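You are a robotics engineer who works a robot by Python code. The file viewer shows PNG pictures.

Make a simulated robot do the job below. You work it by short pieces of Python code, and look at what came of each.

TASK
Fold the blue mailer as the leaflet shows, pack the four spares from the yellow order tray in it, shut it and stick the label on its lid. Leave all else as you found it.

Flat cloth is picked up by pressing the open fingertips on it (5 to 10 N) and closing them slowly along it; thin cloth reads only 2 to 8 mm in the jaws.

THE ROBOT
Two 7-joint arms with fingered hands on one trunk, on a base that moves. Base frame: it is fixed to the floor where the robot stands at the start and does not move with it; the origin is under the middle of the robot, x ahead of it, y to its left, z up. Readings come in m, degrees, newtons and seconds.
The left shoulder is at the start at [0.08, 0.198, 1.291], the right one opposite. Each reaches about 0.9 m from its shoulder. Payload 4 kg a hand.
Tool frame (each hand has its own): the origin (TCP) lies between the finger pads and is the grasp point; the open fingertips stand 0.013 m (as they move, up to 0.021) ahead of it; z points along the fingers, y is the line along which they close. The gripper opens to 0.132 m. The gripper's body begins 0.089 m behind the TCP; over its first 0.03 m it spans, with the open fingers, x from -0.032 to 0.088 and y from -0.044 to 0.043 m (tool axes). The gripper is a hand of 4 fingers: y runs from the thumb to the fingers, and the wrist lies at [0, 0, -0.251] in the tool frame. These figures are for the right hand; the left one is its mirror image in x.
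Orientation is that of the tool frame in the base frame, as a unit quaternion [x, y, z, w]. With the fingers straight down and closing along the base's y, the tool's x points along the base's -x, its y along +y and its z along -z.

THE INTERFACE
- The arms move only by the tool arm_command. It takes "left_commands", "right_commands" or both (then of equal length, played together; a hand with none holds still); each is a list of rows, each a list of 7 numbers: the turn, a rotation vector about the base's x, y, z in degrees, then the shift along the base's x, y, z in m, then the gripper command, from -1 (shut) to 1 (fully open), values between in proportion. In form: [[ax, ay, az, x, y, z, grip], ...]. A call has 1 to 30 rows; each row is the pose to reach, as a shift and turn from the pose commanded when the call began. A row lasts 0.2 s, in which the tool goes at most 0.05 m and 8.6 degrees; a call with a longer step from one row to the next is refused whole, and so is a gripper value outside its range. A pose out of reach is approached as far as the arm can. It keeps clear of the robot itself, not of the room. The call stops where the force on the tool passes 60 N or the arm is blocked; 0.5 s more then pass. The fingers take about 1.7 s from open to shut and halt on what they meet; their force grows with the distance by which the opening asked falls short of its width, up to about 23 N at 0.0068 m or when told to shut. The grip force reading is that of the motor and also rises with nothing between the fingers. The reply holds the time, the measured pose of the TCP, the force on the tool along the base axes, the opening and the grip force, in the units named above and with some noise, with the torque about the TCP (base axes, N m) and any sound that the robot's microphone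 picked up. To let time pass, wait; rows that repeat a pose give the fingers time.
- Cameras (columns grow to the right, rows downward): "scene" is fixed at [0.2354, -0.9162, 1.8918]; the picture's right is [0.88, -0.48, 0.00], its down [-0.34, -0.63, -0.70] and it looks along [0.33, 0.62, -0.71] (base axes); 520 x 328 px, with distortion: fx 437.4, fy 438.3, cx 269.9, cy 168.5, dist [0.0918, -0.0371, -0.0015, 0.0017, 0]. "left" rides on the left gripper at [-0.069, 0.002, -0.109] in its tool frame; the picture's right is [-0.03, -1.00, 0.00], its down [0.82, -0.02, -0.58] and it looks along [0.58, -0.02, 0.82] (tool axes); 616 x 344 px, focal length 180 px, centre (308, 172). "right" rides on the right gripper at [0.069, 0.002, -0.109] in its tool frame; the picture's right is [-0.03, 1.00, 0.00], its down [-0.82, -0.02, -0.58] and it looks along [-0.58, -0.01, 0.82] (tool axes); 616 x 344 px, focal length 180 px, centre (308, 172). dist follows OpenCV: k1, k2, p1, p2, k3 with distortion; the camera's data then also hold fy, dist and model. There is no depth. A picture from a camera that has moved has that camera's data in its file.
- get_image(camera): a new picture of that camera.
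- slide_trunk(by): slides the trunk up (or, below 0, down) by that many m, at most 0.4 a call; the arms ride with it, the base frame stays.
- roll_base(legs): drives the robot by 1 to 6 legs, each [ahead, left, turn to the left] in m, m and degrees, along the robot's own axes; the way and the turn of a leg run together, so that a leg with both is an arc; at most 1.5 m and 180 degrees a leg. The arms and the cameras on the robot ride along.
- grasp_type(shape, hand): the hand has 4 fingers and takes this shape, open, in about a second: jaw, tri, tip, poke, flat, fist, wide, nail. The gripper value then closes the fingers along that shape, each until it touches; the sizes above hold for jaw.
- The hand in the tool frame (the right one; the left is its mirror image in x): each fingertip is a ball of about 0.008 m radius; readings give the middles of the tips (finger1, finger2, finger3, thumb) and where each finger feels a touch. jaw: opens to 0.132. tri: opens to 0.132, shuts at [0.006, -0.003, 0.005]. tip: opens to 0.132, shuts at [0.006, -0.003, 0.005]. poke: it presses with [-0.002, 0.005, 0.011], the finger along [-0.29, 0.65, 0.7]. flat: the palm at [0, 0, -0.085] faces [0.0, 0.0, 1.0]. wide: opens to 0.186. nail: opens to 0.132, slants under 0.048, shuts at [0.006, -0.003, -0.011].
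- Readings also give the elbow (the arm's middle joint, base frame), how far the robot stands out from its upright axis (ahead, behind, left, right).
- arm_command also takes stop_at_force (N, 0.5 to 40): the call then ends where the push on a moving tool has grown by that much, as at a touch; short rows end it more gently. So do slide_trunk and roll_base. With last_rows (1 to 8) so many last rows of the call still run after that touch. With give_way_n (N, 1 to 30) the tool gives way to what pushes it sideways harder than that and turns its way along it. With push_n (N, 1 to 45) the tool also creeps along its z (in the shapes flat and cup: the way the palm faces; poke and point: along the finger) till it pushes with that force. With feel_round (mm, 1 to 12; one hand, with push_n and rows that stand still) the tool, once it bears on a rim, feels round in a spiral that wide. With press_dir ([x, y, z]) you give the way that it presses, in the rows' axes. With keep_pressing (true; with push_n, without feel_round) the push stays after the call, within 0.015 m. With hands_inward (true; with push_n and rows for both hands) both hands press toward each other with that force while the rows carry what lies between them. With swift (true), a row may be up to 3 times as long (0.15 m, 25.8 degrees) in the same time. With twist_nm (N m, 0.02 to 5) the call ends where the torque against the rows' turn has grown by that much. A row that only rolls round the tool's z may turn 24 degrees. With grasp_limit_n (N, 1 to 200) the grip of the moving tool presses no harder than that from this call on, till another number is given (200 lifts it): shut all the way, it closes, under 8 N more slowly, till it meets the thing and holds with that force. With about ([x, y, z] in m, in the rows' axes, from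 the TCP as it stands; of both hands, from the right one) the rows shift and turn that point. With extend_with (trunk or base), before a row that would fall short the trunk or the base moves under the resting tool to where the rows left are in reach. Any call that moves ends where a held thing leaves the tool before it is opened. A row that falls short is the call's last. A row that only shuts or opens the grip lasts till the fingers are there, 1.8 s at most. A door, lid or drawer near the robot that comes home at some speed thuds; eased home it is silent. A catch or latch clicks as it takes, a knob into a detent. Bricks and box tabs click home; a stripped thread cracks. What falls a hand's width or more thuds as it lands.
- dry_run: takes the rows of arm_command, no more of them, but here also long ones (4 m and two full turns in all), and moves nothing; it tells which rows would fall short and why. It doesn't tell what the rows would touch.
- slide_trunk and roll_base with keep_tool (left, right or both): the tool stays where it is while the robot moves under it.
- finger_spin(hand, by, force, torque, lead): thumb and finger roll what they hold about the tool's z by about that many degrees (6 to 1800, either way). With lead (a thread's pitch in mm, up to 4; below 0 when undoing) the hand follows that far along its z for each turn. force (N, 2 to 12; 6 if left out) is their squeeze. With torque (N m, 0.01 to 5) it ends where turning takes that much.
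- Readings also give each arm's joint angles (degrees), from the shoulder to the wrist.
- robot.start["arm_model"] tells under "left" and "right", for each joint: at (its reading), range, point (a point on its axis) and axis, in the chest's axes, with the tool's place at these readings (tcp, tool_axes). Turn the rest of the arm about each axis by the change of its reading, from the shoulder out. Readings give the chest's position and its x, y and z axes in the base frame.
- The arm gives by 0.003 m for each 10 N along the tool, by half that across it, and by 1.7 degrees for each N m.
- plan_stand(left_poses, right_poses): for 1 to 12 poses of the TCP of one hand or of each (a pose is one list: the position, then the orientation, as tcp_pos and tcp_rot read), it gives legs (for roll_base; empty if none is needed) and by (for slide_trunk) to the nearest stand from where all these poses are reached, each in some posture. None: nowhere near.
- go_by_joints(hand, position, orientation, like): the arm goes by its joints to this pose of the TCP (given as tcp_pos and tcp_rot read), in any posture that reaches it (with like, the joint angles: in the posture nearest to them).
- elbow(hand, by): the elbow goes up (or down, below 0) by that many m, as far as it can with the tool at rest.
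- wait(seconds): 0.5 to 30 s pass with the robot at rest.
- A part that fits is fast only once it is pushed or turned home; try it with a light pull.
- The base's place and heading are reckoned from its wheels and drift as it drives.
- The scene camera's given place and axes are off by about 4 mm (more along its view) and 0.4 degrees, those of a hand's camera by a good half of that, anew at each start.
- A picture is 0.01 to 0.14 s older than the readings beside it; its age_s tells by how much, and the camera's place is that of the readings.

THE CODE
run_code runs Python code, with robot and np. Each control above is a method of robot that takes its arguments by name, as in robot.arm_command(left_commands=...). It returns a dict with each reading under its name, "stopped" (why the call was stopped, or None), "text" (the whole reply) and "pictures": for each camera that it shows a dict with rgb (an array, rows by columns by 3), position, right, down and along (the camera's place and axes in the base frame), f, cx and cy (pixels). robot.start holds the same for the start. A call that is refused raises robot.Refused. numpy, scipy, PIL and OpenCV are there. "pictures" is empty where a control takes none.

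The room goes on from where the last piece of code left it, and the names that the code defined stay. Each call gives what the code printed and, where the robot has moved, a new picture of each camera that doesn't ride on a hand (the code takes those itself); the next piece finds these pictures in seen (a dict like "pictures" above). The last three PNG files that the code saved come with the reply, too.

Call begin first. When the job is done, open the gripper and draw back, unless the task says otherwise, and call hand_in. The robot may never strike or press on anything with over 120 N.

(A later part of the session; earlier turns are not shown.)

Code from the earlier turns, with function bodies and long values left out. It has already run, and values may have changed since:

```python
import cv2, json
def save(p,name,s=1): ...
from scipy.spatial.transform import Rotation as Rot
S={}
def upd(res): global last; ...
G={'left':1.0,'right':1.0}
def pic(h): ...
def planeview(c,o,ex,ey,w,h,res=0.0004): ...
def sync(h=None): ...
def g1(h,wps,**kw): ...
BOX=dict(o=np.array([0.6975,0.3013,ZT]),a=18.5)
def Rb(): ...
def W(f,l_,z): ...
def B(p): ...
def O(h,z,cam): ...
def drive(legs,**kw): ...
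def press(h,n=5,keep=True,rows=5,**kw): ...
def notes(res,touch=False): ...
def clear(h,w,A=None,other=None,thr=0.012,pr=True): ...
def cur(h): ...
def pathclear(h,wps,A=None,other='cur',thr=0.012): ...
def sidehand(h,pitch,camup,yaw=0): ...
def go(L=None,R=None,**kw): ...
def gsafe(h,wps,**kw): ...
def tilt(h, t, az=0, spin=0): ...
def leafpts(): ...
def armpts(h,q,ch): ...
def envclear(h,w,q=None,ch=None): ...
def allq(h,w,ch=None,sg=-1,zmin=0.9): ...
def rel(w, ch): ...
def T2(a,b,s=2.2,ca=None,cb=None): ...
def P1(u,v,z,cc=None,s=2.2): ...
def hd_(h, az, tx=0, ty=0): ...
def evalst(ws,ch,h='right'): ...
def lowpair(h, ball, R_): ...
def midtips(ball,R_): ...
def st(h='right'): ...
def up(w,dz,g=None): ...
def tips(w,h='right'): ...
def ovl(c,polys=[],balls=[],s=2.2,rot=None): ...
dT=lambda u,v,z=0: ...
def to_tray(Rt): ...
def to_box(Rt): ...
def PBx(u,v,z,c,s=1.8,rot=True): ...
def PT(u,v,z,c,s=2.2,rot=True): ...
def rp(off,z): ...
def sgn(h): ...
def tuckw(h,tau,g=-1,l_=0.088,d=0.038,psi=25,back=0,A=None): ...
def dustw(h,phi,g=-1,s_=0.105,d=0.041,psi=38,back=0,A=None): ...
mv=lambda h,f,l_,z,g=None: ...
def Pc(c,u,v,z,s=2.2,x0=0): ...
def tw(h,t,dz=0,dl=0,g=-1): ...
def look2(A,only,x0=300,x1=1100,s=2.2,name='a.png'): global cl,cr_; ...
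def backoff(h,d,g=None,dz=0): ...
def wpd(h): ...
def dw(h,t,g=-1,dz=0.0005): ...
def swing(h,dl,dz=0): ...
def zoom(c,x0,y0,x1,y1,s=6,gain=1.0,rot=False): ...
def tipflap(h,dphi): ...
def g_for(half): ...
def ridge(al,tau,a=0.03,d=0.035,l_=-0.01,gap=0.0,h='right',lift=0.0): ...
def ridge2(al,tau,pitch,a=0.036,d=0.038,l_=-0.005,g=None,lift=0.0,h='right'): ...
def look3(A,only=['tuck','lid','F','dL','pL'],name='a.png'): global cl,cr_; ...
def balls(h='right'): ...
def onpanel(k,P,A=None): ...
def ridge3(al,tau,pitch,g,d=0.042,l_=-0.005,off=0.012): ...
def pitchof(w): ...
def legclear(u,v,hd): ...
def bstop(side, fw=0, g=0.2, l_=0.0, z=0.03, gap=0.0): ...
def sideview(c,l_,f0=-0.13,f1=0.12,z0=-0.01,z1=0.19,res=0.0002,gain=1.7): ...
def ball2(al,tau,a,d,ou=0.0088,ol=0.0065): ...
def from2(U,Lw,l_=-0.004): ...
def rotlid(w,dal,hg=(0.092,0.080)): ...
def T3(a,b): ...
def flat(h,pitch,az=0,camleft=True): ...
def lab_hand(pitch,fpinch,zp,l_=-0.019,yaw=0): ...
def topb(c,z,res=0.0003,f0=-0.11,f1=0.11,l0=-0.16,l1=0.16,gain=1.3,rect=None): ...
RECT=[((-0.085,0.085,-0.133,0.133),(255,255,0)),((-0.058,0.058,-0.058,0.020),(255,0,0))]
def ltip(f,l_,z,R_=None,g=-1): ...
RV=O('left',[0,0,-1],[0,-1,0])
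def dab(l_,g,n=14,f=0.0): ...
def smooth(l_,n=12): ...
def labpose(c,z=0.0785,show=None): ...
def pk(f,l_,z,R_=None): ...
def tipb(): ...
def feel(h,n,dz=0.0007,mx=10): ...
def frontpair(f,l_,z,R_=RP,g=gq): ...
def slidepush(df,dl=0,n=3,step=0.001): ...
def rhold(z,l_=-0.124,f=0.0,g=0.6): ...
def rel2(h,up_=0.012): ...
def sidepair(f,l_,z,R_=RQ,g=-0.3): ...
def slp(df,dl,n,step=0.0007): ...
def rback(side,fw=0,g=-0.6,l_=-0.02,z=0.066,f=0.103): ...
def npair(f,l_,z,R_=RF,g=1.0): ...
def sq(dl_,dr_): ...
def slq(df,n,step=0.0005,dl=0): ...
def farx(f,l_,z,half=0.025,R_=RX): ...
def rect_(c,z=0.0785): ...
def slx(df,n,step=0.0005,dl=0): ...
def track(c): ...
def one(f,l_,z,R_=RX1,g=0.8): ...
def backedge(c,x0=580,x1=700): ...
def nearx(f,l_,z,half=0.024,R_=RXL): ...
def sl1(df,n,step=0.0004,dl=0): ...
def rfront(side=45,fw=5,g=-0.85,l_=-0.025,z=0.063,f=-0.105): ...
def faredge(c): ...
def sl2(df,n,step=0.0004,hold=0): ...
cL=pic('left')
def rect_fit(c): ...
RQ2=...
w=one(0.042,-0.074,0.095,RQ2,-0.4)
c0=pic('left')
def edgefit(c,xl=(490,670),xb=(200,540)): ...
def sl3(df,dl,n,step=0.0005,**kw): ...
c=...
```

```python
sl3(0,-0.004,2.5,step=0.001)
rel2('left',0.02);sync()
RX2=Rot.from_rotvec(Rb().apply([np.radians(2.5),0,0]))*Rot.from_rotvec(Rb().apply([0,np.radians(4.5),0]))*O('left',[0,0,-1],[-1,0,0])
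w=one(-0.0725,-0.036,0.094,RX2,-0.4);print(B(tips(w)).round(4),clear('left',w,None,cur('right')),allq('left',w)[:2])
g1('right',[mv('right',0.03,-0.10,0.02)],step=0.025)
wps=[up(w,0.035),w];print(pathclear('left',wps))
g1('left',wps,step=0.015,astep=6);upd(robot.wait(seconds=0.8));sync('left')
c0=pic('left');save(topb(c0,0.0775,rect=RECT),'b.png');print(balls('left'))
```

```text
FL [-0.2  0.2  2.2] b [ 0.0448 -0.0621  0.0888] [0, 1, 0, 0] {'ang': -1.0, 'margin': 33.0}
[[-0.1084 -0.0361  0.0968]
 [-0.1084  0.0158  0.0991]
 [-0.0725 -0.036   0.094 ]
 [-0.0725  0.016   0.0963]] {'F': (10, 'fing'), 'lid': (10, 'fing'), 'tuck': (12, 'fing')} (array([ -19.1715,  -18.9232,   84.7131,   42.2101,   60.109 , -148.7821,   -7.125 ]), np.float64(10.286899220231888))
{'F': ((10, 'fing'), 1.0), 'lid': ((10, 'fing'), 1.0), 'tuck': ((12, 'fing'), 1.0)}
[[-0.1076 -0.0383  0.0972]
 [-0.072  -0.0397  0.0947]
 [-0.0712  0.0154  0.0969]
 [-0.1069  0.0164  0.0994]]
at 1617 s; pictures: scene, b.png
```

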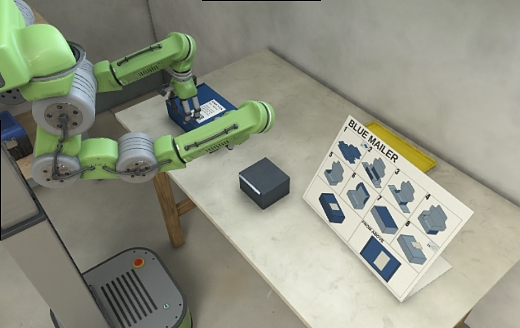

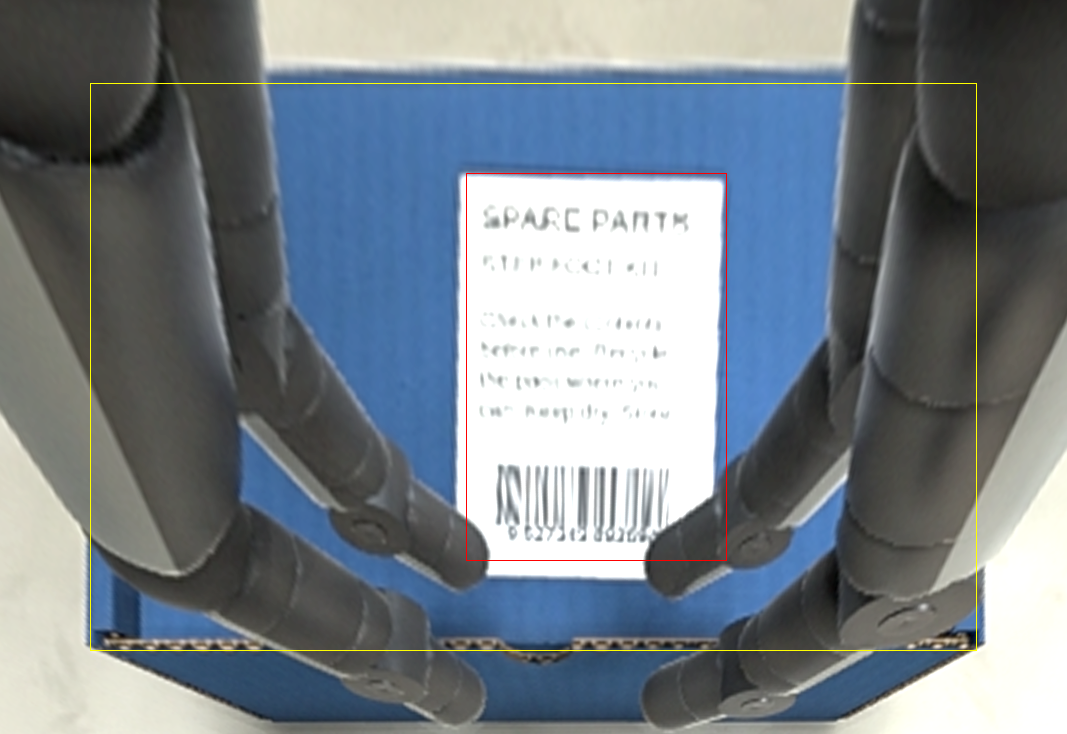

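```python
g1('left',[mv('left',-0.0015,0.001,-0.002)],step=0.002)
gsafe('left',[mv('left',0,0,-0.011)],step=0.001,stop_at_force=1.5)
press('left',3,keep=False,rows=5,press_dir=[0,0,-1]);print(balls('left'),last.get('left_touch'))
def edgefit(c,**kw):
    im=planeview(c,W(0.11,0.16,0.0775),Rb().apply([0,-1,0]),Rb().apply([-1,0,0]),0.32,0.22,0.0003).astype(float)
    R_=cv2.GaussianBlur(im[:,:,0],(0,0),1.5)
    ye=[545+np.argmin(np.gradient(R_[545:600,x])) for x in range(520,625,4)]
    yw=620+np.argmax(R_[620:670,585:625].mean(1))
    return dict(margin=round(float(yw-np.median(ye))*0.3+1.5,1),yw=int(yw))
print(edgefit(pic('left')))
for i in range(14):
    c,FL,fe=sl3(0.001,-0.0002,3)
    if FL[0]<-3.2 or fe['margin']>26.3: break
save(topb(c,0.0775,rect=RECT),'b.png')
```

```text
>> stopped in row 10 (left hand): the force on the tool changed by as much as was asked; the commanded pose now lies on the row's line, as far along as the tool got
[[-0.1088 -0.0354  0.0882]
 [-0.0731 -0.0369  0.086 ]
 [-0.0724  0.0183  0.0879]
 [-0.1081  0.0193  0.0902]] [None, [0.0233, 0.0269, 0.0136], None, None]
{'margin': 21.0, 'yw': 642}
FL [-0.9 -0.1  2.8] b [-0.0732 -0.0371  0.0859] [0, 1, 0, 0] {'margin': 20.7, 'yw': 642}
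FL [-0.1 -0.8  2.7] b [-0.0723 -0.0369  0.0855] [0, 1, 0, 0] {'margin': 20.4, 'yw': 641}
FL [-1.9  0.2  3.8] b [-0.0717 -0.0368  0.0857] [0, 1, 0, 0] {'margin': 21.0, 'yw': 640}
FL [-2.8  0.8  4.8] b [-0.0704 -0.0365  0.0852] [0, 1, 0, 0] {'margin': 20.1, 'yw': 646}
FL [-0.9  0.1  3.6] b [-0.0686 -0.0378  0.0864] [0, 1, 0, 0] {'margin': 20.4, 'yw': 640}
FL [-1.6  0.1  2.9] b [-0.0676 -0.0381  0.0871] [0, 1, 0, 0] {'margin': 20.1, 'yw': 640}
FL [-0.9 -0.2  4. ] b [-0.067  -0.0403  0.0865] [0, 1, 0, 0] {'margin': 21.3, 'yw': 643}
FL [-0.7  0.2  4. ] b [-0.0645 -0.0385  0.0852] [0, 1, 0, 0] {'margin': 22.5, 'yw': 642}
FL [-1.  -0.9  2. ] b [-0.0643 -0.0399  0.0848] [0, 1, 0, 0] {'margin': 22.2, 'yw': 640}
FL [-1.  -0.2  1.5] b [-0.0635 -0.0378  0.0852] [0, 1, 0, 0] {'margin': 24.6, 'yw': 643}
FL [-0.4 -0.3  2.5] b [-0.0635 -0.0378  0.0849] [0, 1, 0, 0] {'margin': 24.9, 'yw': 644}
FL [-1.8 -0.5  3.9] b [-0.0611 -0.0388  0.0842] [0, 1, 0, 0] {'margin': 26.7, 'yw': 641}
at 1629 s; pictures: scene, b.png
```

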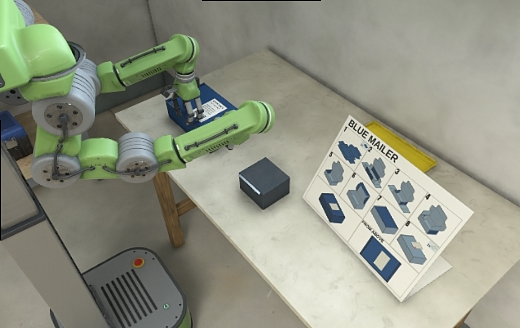

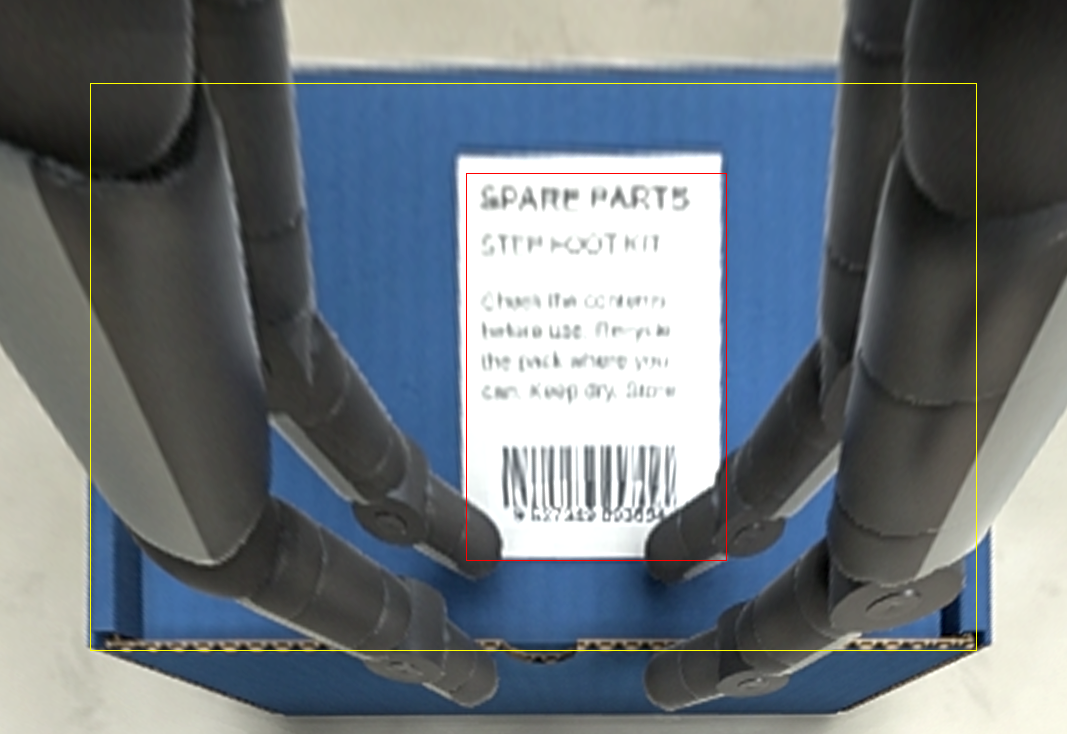

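```python
sl3(-0.004,0,2.5,step=0.001)
rel2('left',0.025);sync()
g1('left',[(W(0.0,-0.05,0.17),RV,1.0)],step=0.02,astep=6);upd(robot.wait(seconds=1))
cL=pic('left');im=rect_fit(cL);im=np.ascontiguousarray((255*np.clip(im/255.*1.3,0,1)**0.85).astype(np.uint8))
for (fa,fb,la,lb),col in RECT: cv2.rectangle(im,(int((0.16-lb)/0.0003),int((0.11-fb)/0.0003)),(int((0.16-la)/0.0003),int((0.11-fa)/0.0003)),col,1)
save(im,'b.png');print(labpose(cL))
```

```text
FL [0.8 0.6 4.3] b [-0.0647 -0.0373  0.0855] [0, 1, 0, 0] {'margin': 27.3, 'yw': 642}
{'f': 0.0017, 'l': -0.0159, 'w': 0.078, 'h': 0.1167, 'a': 1.1}
at 1636 s; pictures: scene, b.png
```

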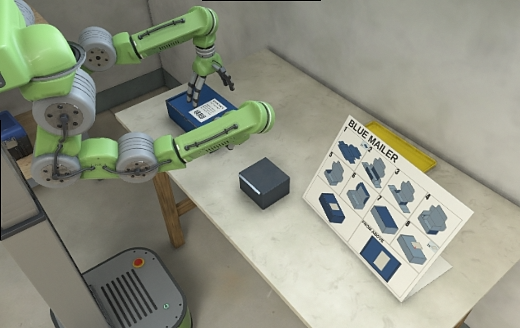

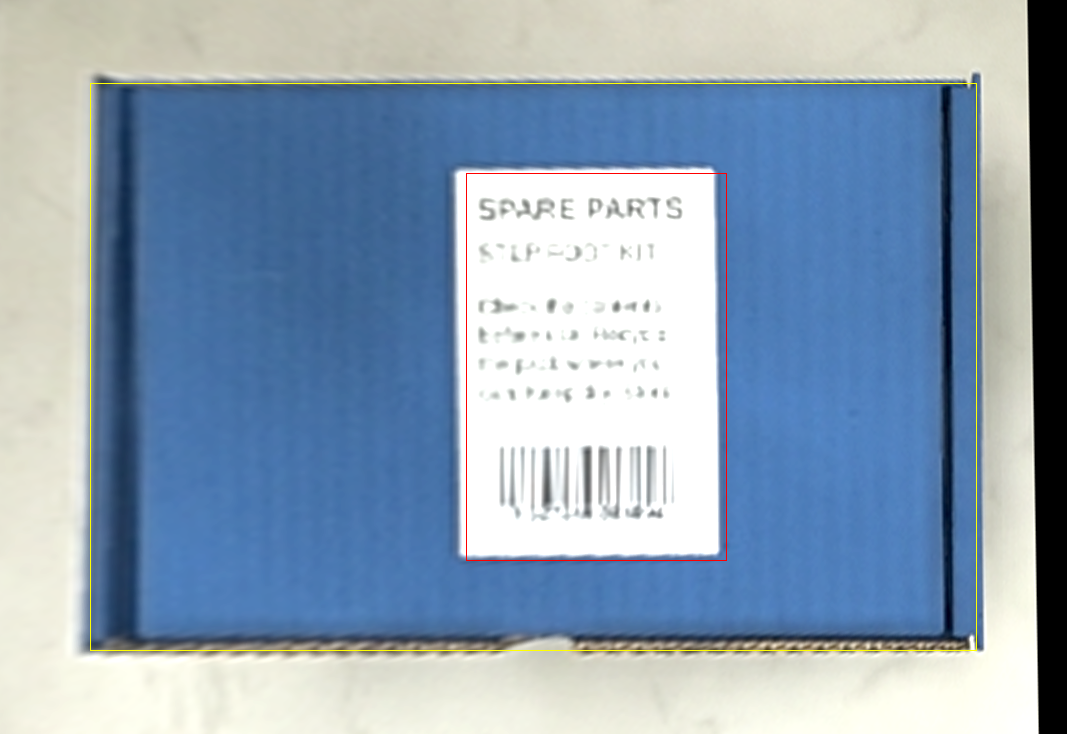

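```python
RV=O('left',[0,0,-1],[0,-1,0]);RV2=Rot.from_rotvec(Rb().apply([0,np.radians(-1.2),0]))*RV
def dab2(l_,g,n=14,f=0.001):
    sync('left');g1('left',[(W(f,l_,0.103),RV2,g)],step=0.015);upd(robot.wait(seconds=0.8));sync('left')
    gsafe('left',[(W(f,l_,0.087),RV2,g)],step=0.002,stop_at_force=3)
    press('left',n,keep=False,rows=12,press_dir=[0,0,-1]);t=last.get('left_touch');b=balls('left')
    print(l_,g,'F',np.round(S['left_force'],1),'touch',t and [int(x is not None) for x in t],'z',b[:,2].round(4),'f',b[:,0].round(3),'l',b[:,1].round(3),last.get('heard'))
    sync('left');gsafe('left',[mv('left',0,0,0.004+n*0.00045)],step=0.002,check=False);sync('left');gsafe('left',[mv('left',0,0,0.006)],step=0.004,check=False)
dab2(-0.016,-0.85,14)
cL=pic('left');print(labpose(cL))
dab2(-0.016,-0.35,16)
cL=pic('left');print(labpose(cL));save(topb(cL,0.0785,rect=RECT),'b.png')
```

```text
>> stopped in row 9 (left hand): the force on the tool changed by as much as was asked; the commanded pose now lies on the row's line, as far along as the tool got
-0.016 -0.85 F [-1.4  0.6 12.9] touch [1, 1, 1, 0] z [0.0879 0.0869 0.0869 0.0871] f [ 0.014  0.015 -0.01  -0.01 ] l [-0.034  0.002  0.002 -0.034] None
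{'f': -0.0107, 'l': -0.0144, 'w': 0.0777, 'h': 0.1419, 'a': 0.9}
  >> stopped in row 8 (left hand): the force on the tool changed by as much as was asked; the commanded pose now lies on the row's line, as far along as the tool got
-0.016 -0.35 F [-2.5  0.  16.2] touch [1, 1, 1, 0] z [0.0888 0.089  0.087  0.0872] f [ 0.03  0.03 -0.03 -0.03] l [-0.033  0.002  0.003 -0.035] None
{'f': 0.0028, 'l': -0.0143, 'w': 0.0783, 'h': 0.117, 'a': 0.6}
at 1656 s; pictures: scene, b.png
```

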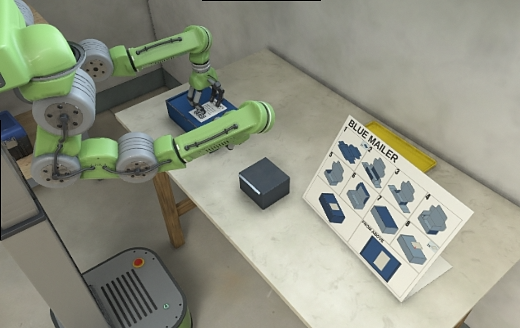

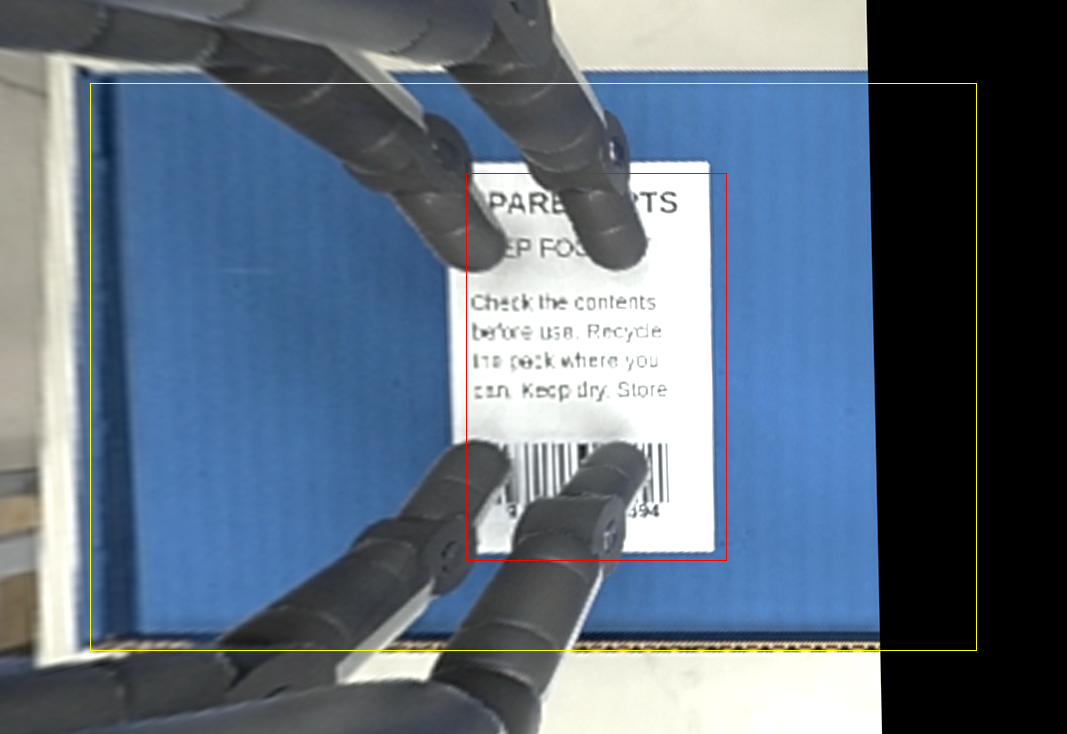

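```python
RV2=Rot.from_rotvec(Rb().apply([np.radians(0.7),0,0]))*Rot.from_rotvec(Rb().apply([0,np.radians(-1.6),0]))*RV
dab2(-0.0265,0.12,16,f=0.003)
dab2(-0.0045,0.12,16,f=0.003)
dab2(-0.0265,-0.55,16,f=0.003)
dab2(-0.0045,-0.55,16,f=0.003)
cL=pic('left');print(labpose(cL));save(topb(cL,0.0785,rect=RECT),'b.png')
R1=Rot.from_rotvec(Rb().apply([np.radians(6),0,0]))*Rot.from_rotvec(Rb().apply([0,np.radians(-6),0]))*RV
def dab1(f,l_,n=12):
    sync('left');g1('left',[one(f,l_,0.101,R1,0.3)],step=0.015);upd(robot.wait(seconds=0.8));sync('left')
    gsafe('left',[one(f,l_,0.082,R1,0.3)],step=0.002,stop_at_force=3)
    press('left',n,keep=False,rows=12,press_dir=[0,0,-1]);t=last.get('left_touch');b=balls('left')
    print('F',np.round(S['left_force'],1),t and [int(x is not None) for x in t],b[b[:,2].argmin()].round(4),last.get('heard'))
    sync('left');gsafe('left',[mv('left',0,0,0.004+n*0.00045)],step=0.002,check=False);sync('left');gsafe('left',[mv('left',0,0,0.006)],step=0.004,check=False)
print(B(tips(one(0.012,-0.012,0.087,R1,0.3))).round(3))
dab1(0.012,-0.012);dab1(-0.042,-0.012,10)
cL=pic('left');print(labpose(cL));save(topb(cL,0.0785,rect=RECT),'a.png')
```

```text
>> stopped in row 8 (left hand): the force on the tool changed by as much as was asked; the commanded pose now lies on the row's line, as far along as the tool got
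-0.0265 0.12 F [-2.   1.5 14.3] touch [1, 0, 1, 0] z [0.087  0.0899 0.0857 0.0868] f [ 0.049  0.048 -0.042 -0.041] l [-0.046 -0.009 -0.009 -0.045] None
  >> stopped in row 9 (left hand): the force on the tool changed by as much as was asked; the commanded pose now lies on the row's line, as far along as the tool got
-0.0045 0.12 F [-2.   1.2 17.1] touch [1, 0, 1, 0] z [0.0882 0.0897 0.0856 0.0866] f [ 0.049  0.047 -0.042 -0.042] l [-0.023  0.013  0.013 -0.023] None
  >> stopped in row 8 (left hand): the force on the tool changed by as much as was asked; the commanded pose now lies on the row's line, as far along as the tool got
-0.0265 -0.55 F [-1.9 -0.9 15.9] touch [1, 1, 1, 1] z [0.0881 0.0886 0.0867 0.0862] f [ 0.025  0.026 -0.02  -0.02 ] l [-0.046 -0.01  -0.01  -0.045] None
  >> stopped in row 8 (left hand): the force on the tool changed by as much as was asked; the commanded pose now lies on the row's line, as far along as the tool got
-0.0045 -0.55 F [-3.9 -0.3 17.1] touch [1, 1, 1, 1] z [0.0887 0.0884 0.087  0.0877] f [ 0.028  0.027 -0.017 -0.017] l [-0.022  0.014  0.014 -0.022] None
{'f': 0.0006, 'l': -0.014, 'w': 0.0773, 'h': 0.1188, 'a': 0.6}
[[ 0.112 -0.013  0.097]
 [ 0.012 -0.012  0.087]
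 [ 0.112  0.023  0.101]
 [ 0.012  0.024  0.091]]
  >> stopped in row 9 (left hand): the force on the tool changed by as much as was asked; the commanded pose now lies on the row's line, as far along as the tool got
F [ 0.7  2.  11.6] [0, 0, 0, 1] [ 0.0113 -0.0118  0.0865] None
  >> stopped in row 10 (left hand): the force on the tool changed by as much as was asked; the commanded pose now lies on the row's line, as far along as the tool got
F [-0.1  0.6 10.1] [0, 0, 0, 1] [-0.042  -0.0122  0.0848] None
{'f': 0.0018, 'l': -0.0155, 'w': 0.0774, 'h': 0.117, 'a': 0.7}
at 1711 s; pictures: scene, b.png, a.png
```

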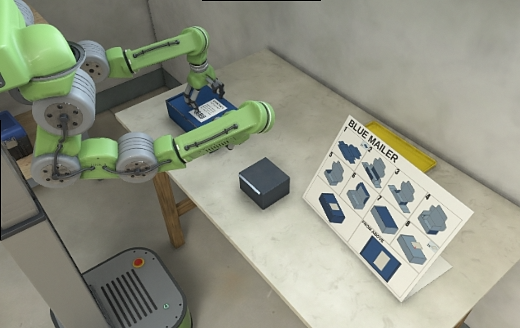

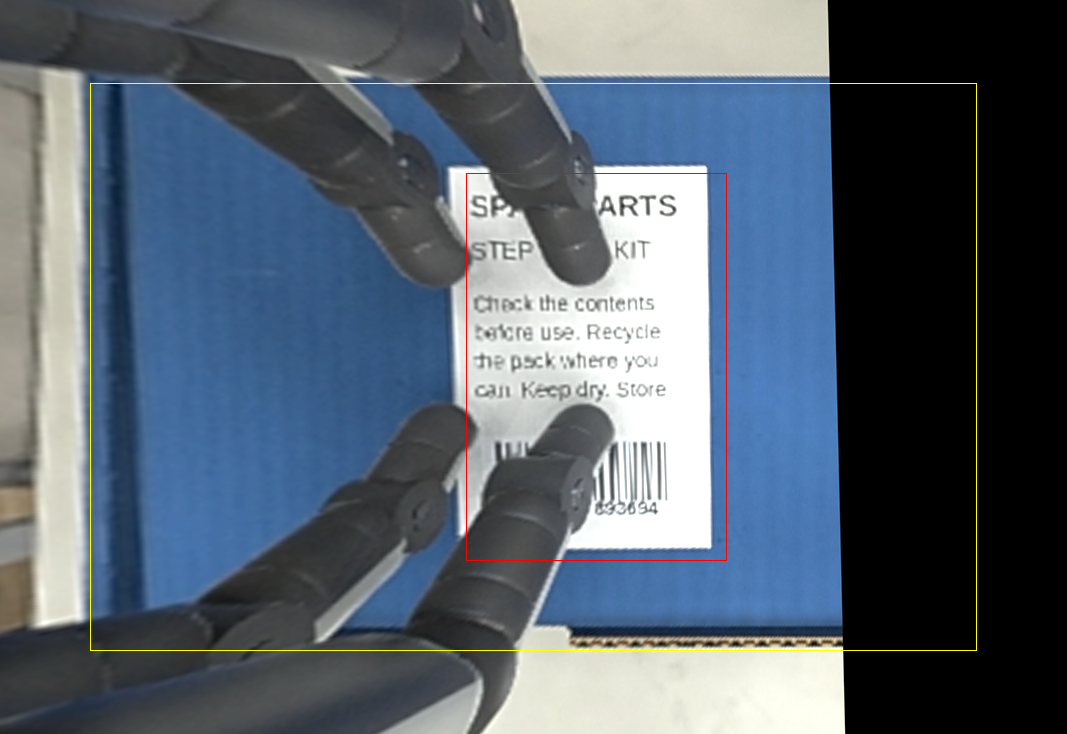

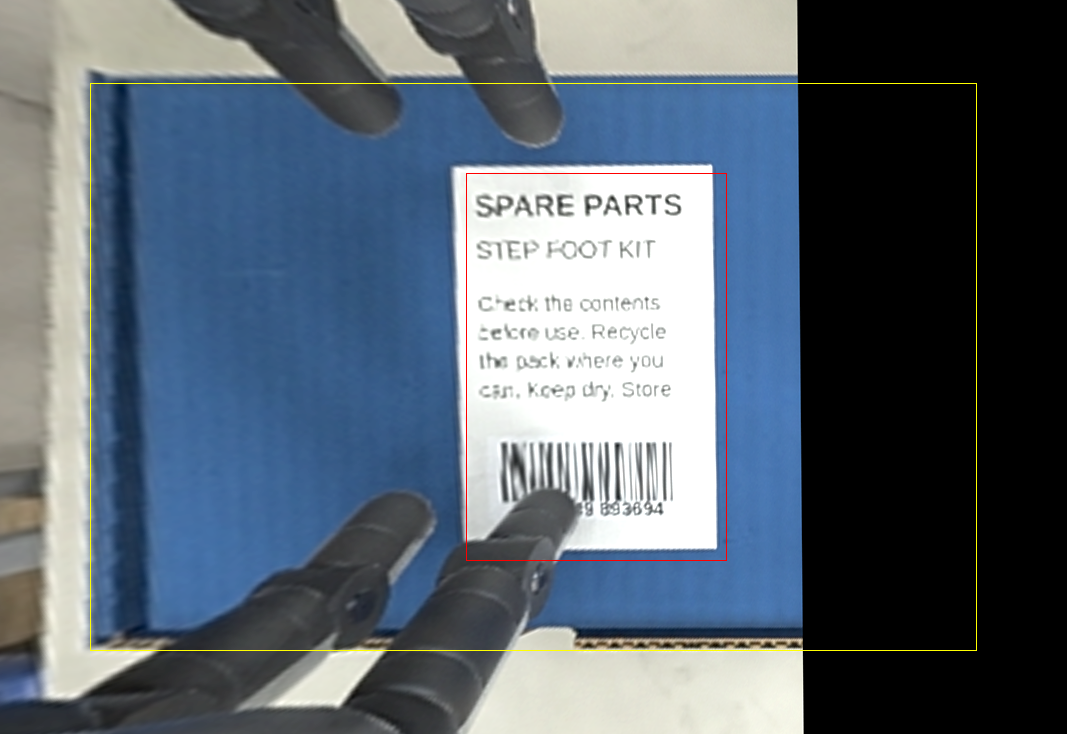

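```python
sync();g1('left',[mv('left',0,0.04,0.02)],step=0.02)
RS=sidehand('right',30,1,0)
wps=[rhold(0.17,-0.2,-0.02,0.2),rhold(0.11,-0.127,-0.02,0.2)];print(pathclear('right',wps))
g1('right',wps,step=0.025,astep=6);upd(robot.wait(seconds=0.6))
gsafe('right',[rhold(0.083,-0.1275,-0.02,0.2)],step=0.002,stop_at_force=3)
press('right',14,keep=True,rows=6,press_dir=[0,0,-1]);print(balls('right')[1:3],last.get('right_touch'))
R2=Rot.from_rotvec(Rb().apply([np.radians(6),0,0]))*Rot.from_rotvec(Rb().apply([0,np.radians(2.5),0]))*RV
w=one(0.012,0.034,0.095,R2,-0.4);print(B(tips(w)).round(3),clear('left',w,None,cur('right')))
sync('left');g1('left',[up(w,0.015),w],step=0.015,astep=4);upd(robot.wait(seconds=0.8));sync('left')
gsafe('left',[mv('left',0,0,-0.011)],step=0.001,stop_at_force=1.5)
press('left',4,keep=False,rows=5,press_dir=[0,0,-1]);print(balls('left'),last.get('left_touch'))
cr0=pic('right');REF=cv2.GaussianBlur(rect_(cr0),(0,0),2.0)[280:440,480:710]
def edgefit(c,**kw): return track(pic('right'))
for i in range(12):
    c,FL,fe=sl3(0,-0.001,4)
    if FL[1]>4.8 or fe['dl']<-3.5: break
save(topb(pic('right'),0.0785,rect=RECT),'a.png')
```

```text
{}
  >> stopped in row 14 (right hand): the force on the tool changed by as much as was asked; the commanded pose now lies on the row's line, as far along as the tool got
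[[ 0.0282 -0.1274  0.0874]
 [-0.0666 -0.127   0.0868]] [None, [-0.0241, 0.0491, 0.0092], [-0.0234, -0.0511, 0.0091], None]
[[ 0.012  0.034  0.095]
 [-0.04   0.034  0.097]
 [ 0.012  0.07   0.099]
 [-0.04   0.07   0.101]] {'lid': (9, 'fing')}
  >> stopped in row 9 (left hand): the force on the tool changed by as much as was asked; the commanded pose now lies on the row's line, as far along as the tool got
[[ 0.0169  0.0318  0.0869]
 [ 0.0156  0.0684  0.0905]
 [-0.0397  0.0679  0.0929]
 [-0.039   0.0321  0.0891]] [[-0.0228, 0.0271, 0.0143], None, None, None]
FL [0.1 1.7 5.2] b [0.017  0.0318 0.087 ] [1, 0, 0, 0] {'df': -0.0, 'dl': -0.0, 'da': -0.0, 'm': 1.0}
FL [-0.2  2.   4.2] b [0.0159 0.0317 0.0868] [1, 0, 0, 0] {'df': -0.0, 'dl': -0.0, 'da': -0.0, 'm': 0.99}
FL [-1.1  2.   4.2] b [0.0162 0.0305 0.0884] [1, 0, 0, 0] {'df': 0.3, 'dl': 0.9, 'da': -0.0, 'm': 0.99}
FL [-1.   1.   3.1] b [0.017  0.0274 0.0865] [1, 0, 0, 0] {'df': -0.0, 'dl': 0.9, 'da': -0.0, 'm': 0.98}
FL [-0.1  2.3  5.7] b [0.0158 0.029  0.086 ] [1, 0, 0, 0] {'df': 1.5, 'dl': 0.9, 'da': -0.0, 'm': 0.98}
FL [-0.6  1.   2.7] b [0.0168 0.0267 0.0877] [1, 0, 0, 0] {'df': 1.5, 'dl': 1.2, 'da': -0.0, 'm': 0.97}
FL [0.2 1.9 4.5] b [0.0148 0.0268 0.0885] [1, 0, 0, 0] {'df': -0.0, 'dl': -0.0, 'da': -0.0, 'm': 0.98}
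FL [0. 4. 4.] b [0.0155 0.0272 0.0881] [1, 0, 0, 0] {'df': -0.6, 'dl': -0.0, 'da': -0.0, 'm': 0.95}
FL [0.9 4.3 4. ] b [0.0156 0.0272 0.0881] [1, 0, 0, 0] {'df': -0.0, 'dl': -0.0, 'da': -0.0, 'm': 0.98}
FL [0.9 6.4 6.5] b [0.0158 0.0272 0.0881] [1, 0, 0, 0] {'df': -0.0, 'dl': -1.8, 'da': -0.0, 'm': 0.97}
at 1737 s; pictures: scene, a.png
```

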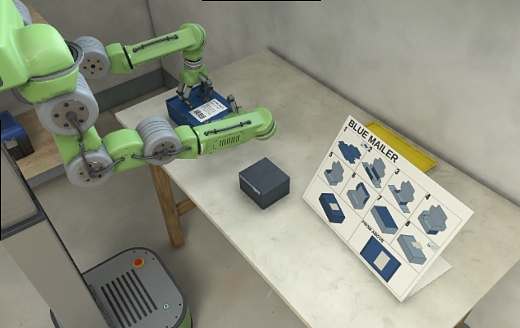

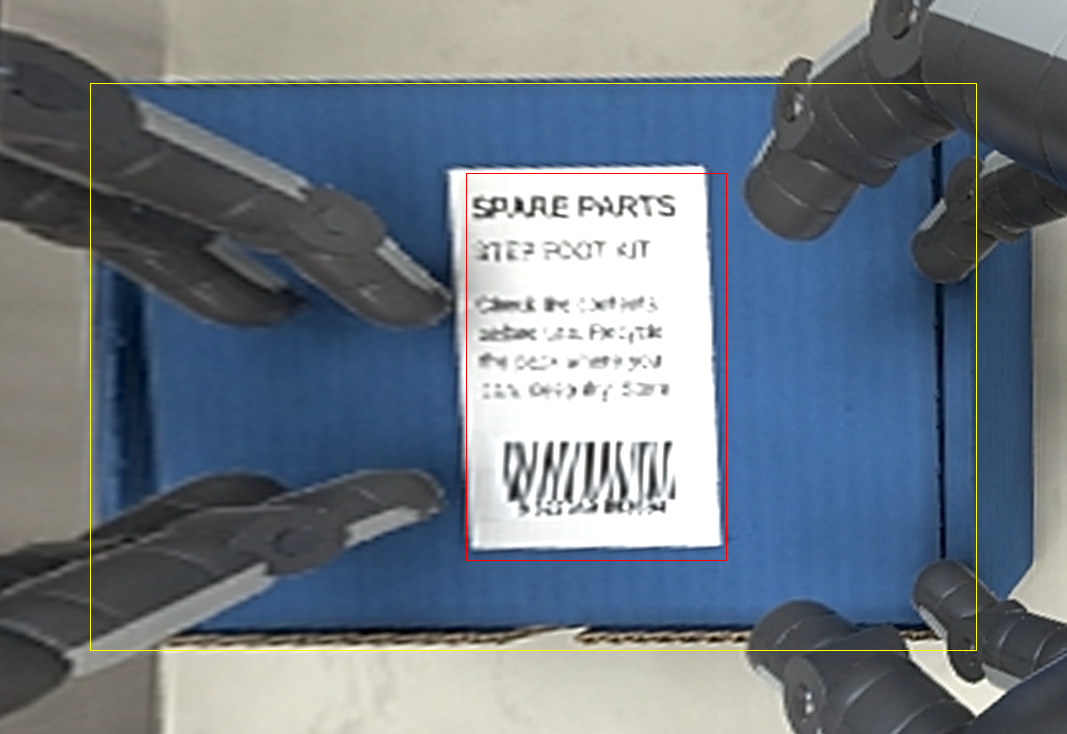

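```python
sl3(0,0.007,3,step=0.001)
rel2('left',0.015);rel2('right',0.025);sync()
g1('right',[mv('right',0.02,-0.10,0.02)],step=0.02)
g1('left',[(W(0.002,-0.016,0.115),RV2,-0.4)],step=0.012,astep=4)
dab2(-0.016,-0.4,16,f=0.003)
sync();g1('left',[(W(0.0,-0.05,0.17),RV,1.0)],step=0.02,astep=6);upd(robot.wait(seconds=2))
cL=pic('left');im=rect_fit(cL);im=np.ascontiguousarray((255*np.clip(im/255.*1.3,0,1)**0.85).astype(np.uint8))
for (fa,fb,la,lb),col in RECT: cv2.rectangle(im,(int((0.16-lb)/0.0003),int((0.11-fb)/0.0003)),(int((0.16-la)/0.0003),int((0.11-fa)/0.0003)),col,1)
save(im,'b.png');print(labpose(cL));save(ovl(cL,s=2),'a.png');save(pic('right'),'c.png',2)
```

```text
FL [ 0.9 -1.4  3.2] b [0.015  0.0273 0.0886] [1, 0, 0, 0] {'df': 0.6, 'dl': -1.8, 'da': -0.0, 'm': 0.96}
  >> stopped in row 9 (left hand): the force on the tool changed by as much as was asked; the commanded pose now lies on the row's line, as far along as the tool got
-0.016 -0.4 F [-3.   0.9 16.1] touch [1, 1, 1, 1] z [0.0873 0.0873 0.0853 0.0855] f [ 0.03   0.03  -0.025 -0.026] l [-0.035  0.002  0.001 -0.034] None
{'f': 0.0037, 'l': -0.0152, 'w': 0.078, 'h': 0.1163, 'a': 1.0}
at 1757 s; pictures: scene, b.png, a.png, c.png
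```

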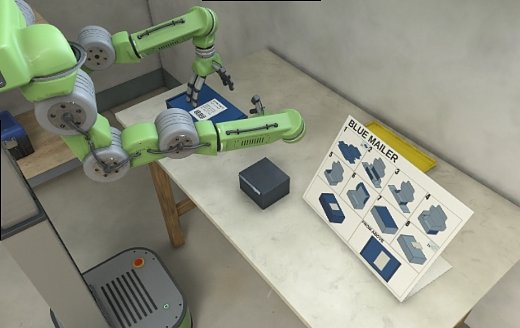

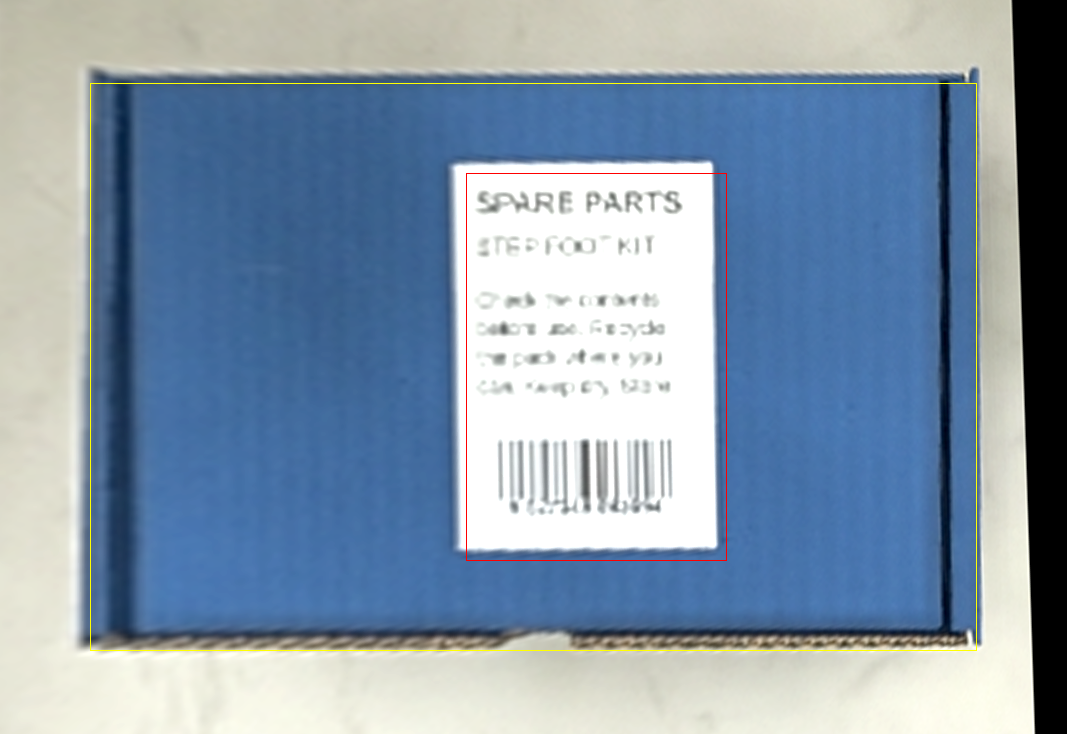

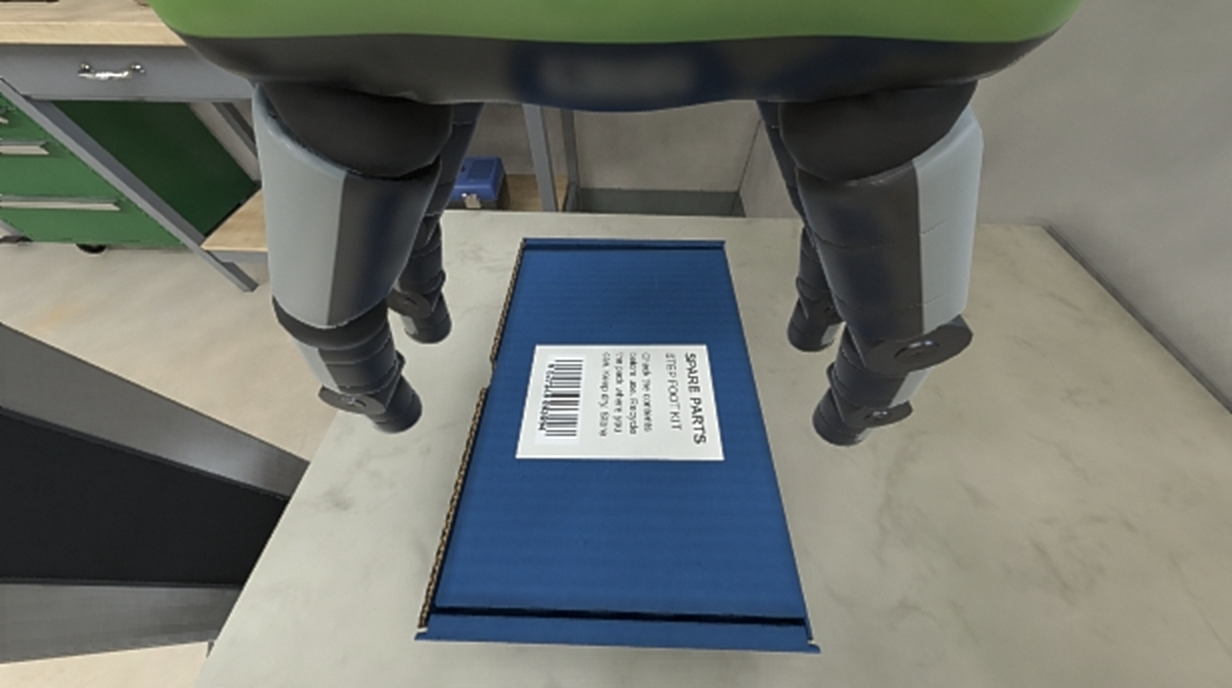

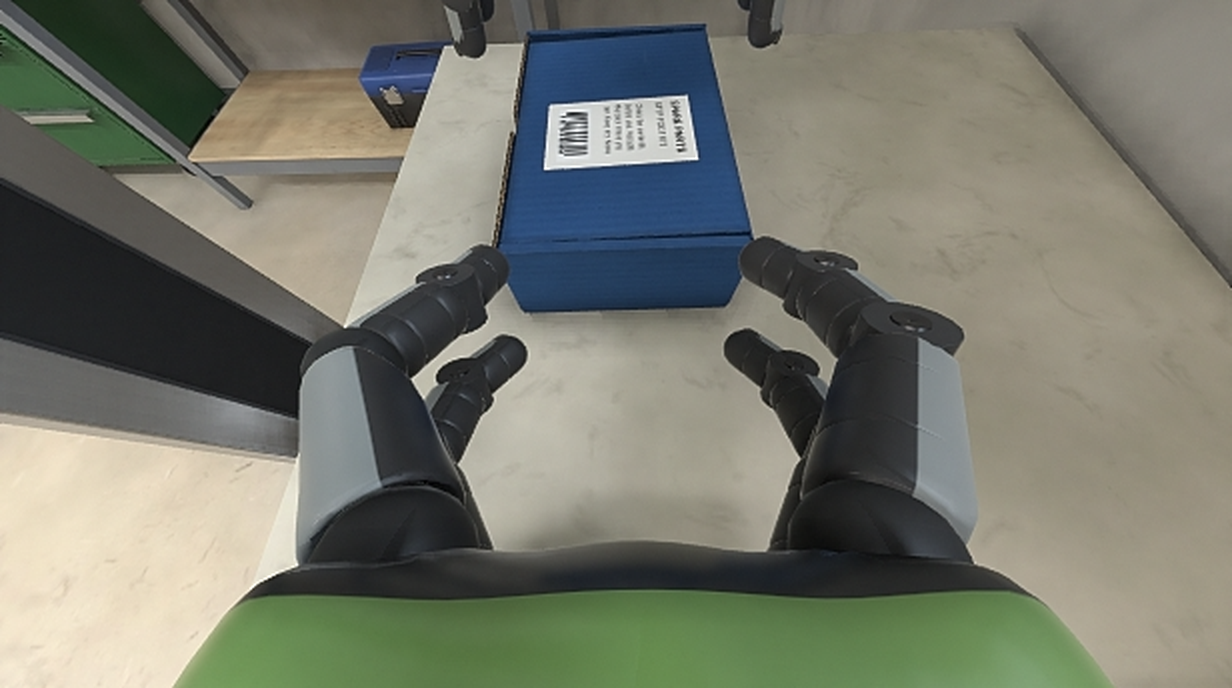

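```python
sync();go(L=[mv('left',0,0.10,0.08,1.0)],R=[mv('right',-0.02,0.0,0.11,1.0)],step=0.025)
st('left');st('right')
drive([[-0.16,0,0]])
upd(robot.wait(seconds=10));print(last.get('heard'))
cS=robot.get_image(camera='scene')['pictures']['scene']
s0=robot.start['pictures']['scene']['rgb']
save(np.vstack([s0,cS['rgb']]),'a.png',2)
save(pic('right'),'b.png',2);save(ovl(pic('left'),s=2),'c.png')
print(S['left_grip_width'],S['right_grip_width'],S['left_shape'],S['right_shape'],S['left_force'],S['right_force'])
```

```text
left T [ 0.241  -0.2225  0.2464] F [ 0.1 -0.2  0.5] w 0.13 gf 0.0 J [  -8    5   97   15   72 -161   82] {'h-leaf': 492, 'h-wall': 426, 'h-tab': 233, 'a-leaf': 556, 'a-wall': 466} {} chest 1.3371
right T [ 0.2233 -0.4958  0.2606] F [ 0.5 -0.4 -0.2] w 0.1301 gf 0.0 J [  19    6   91    1  122 -149   57] {'h-leaf': 186, 'h-wall': 444, 'h-tab': 234, 'a-leaf': 197, 'a-wall': 481} {} chest 1.3371
base [-0.0505, 0.1039, 8.6]
None
0.13 0.1316 jaw jaw [-0.8, -0.2, 0.6] [-0.3, -0.7, 0.2]
at 1771 s; pictures: scene, a.png, b.png, c.png
```

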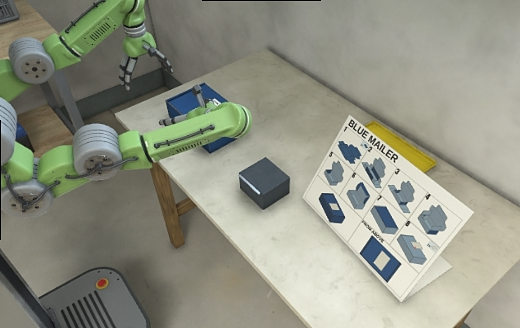

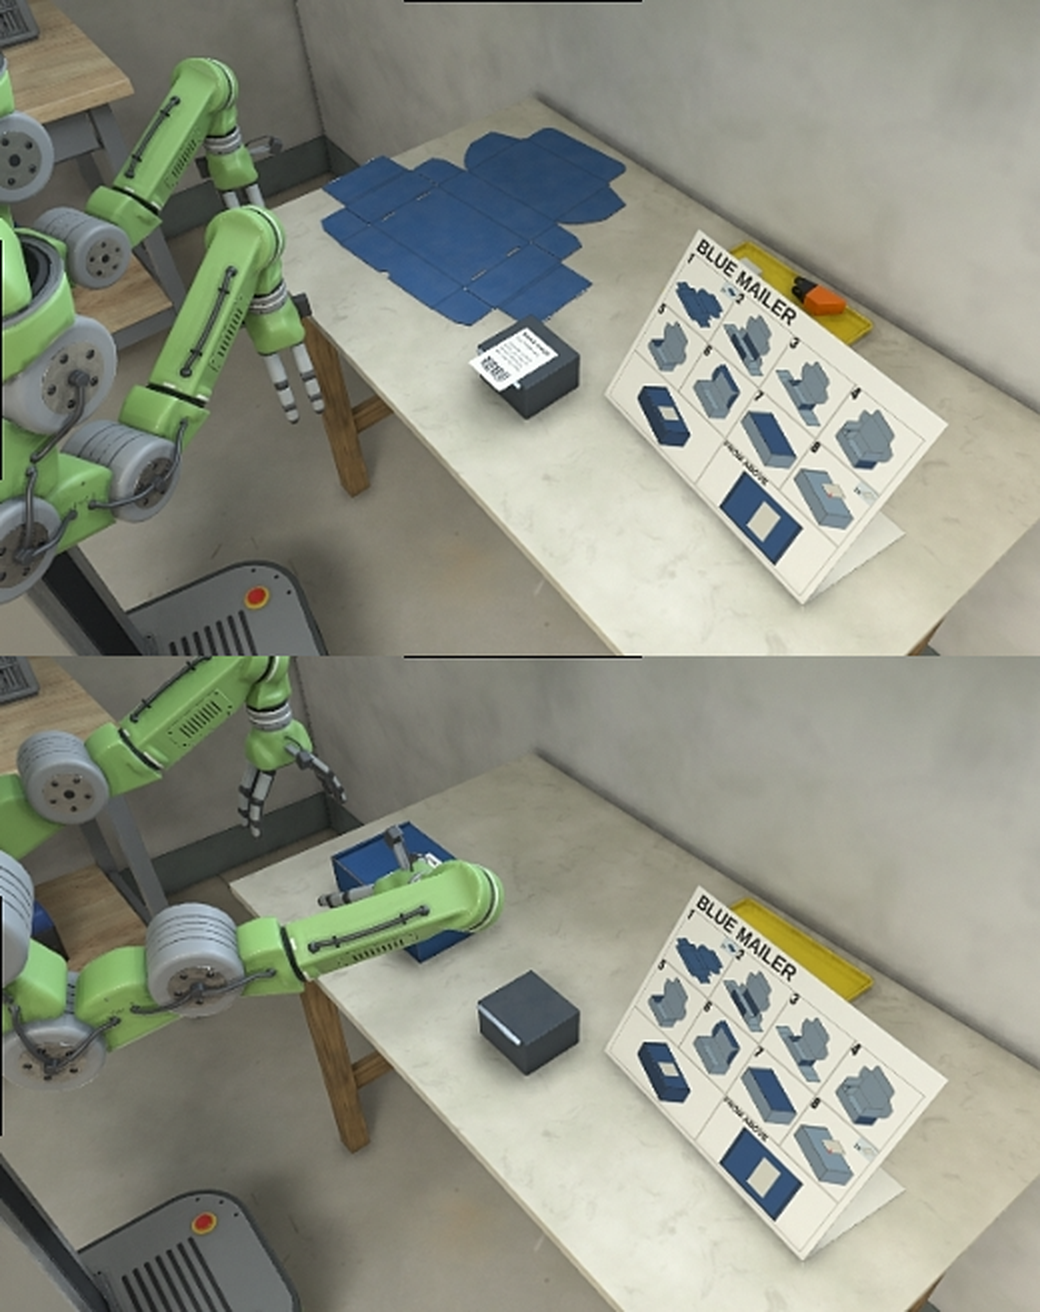

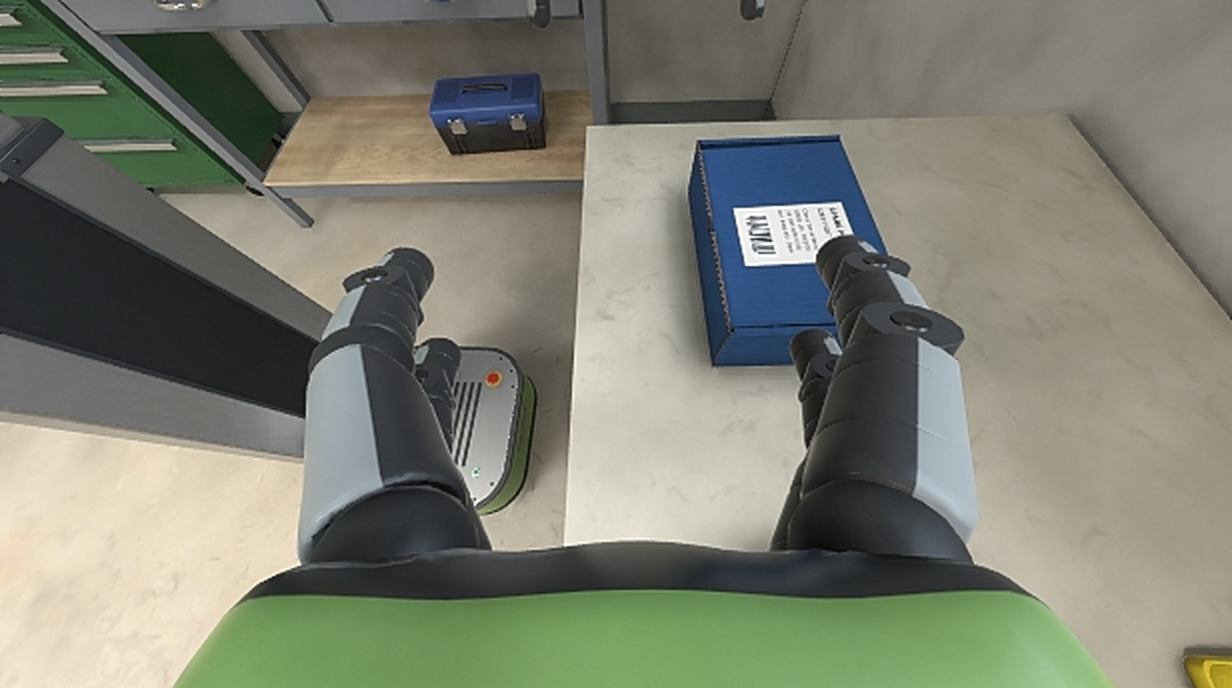

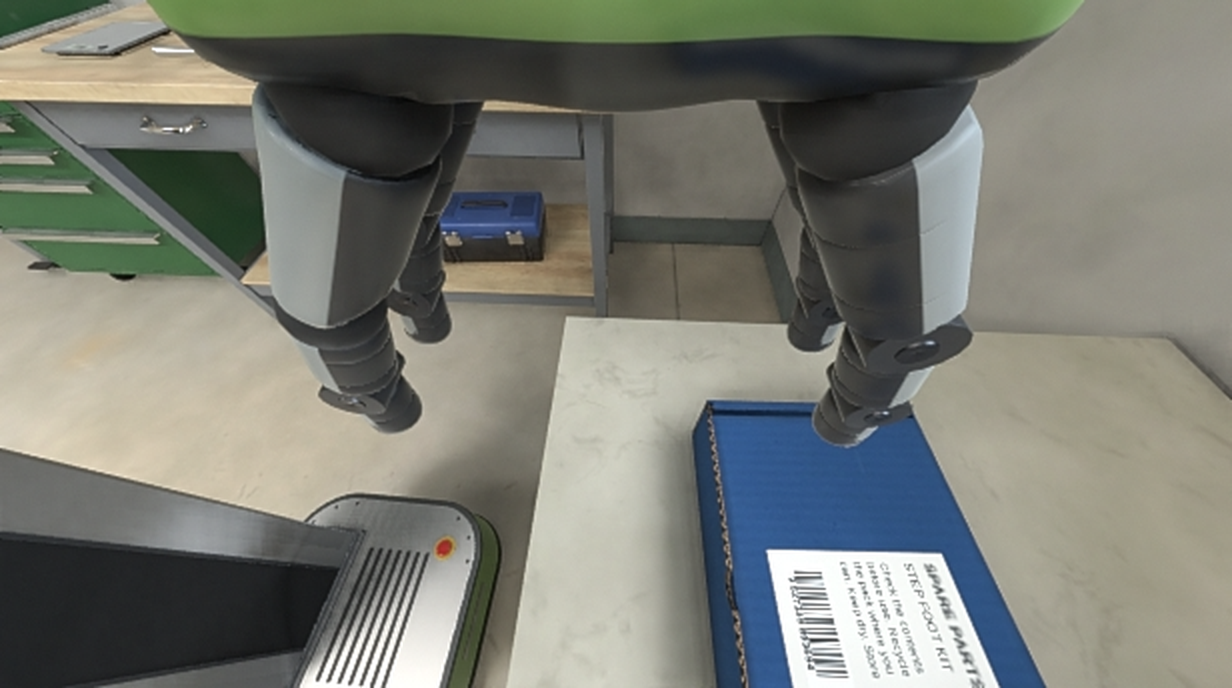

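Request:
hand_in()

```text
Handed in.
```

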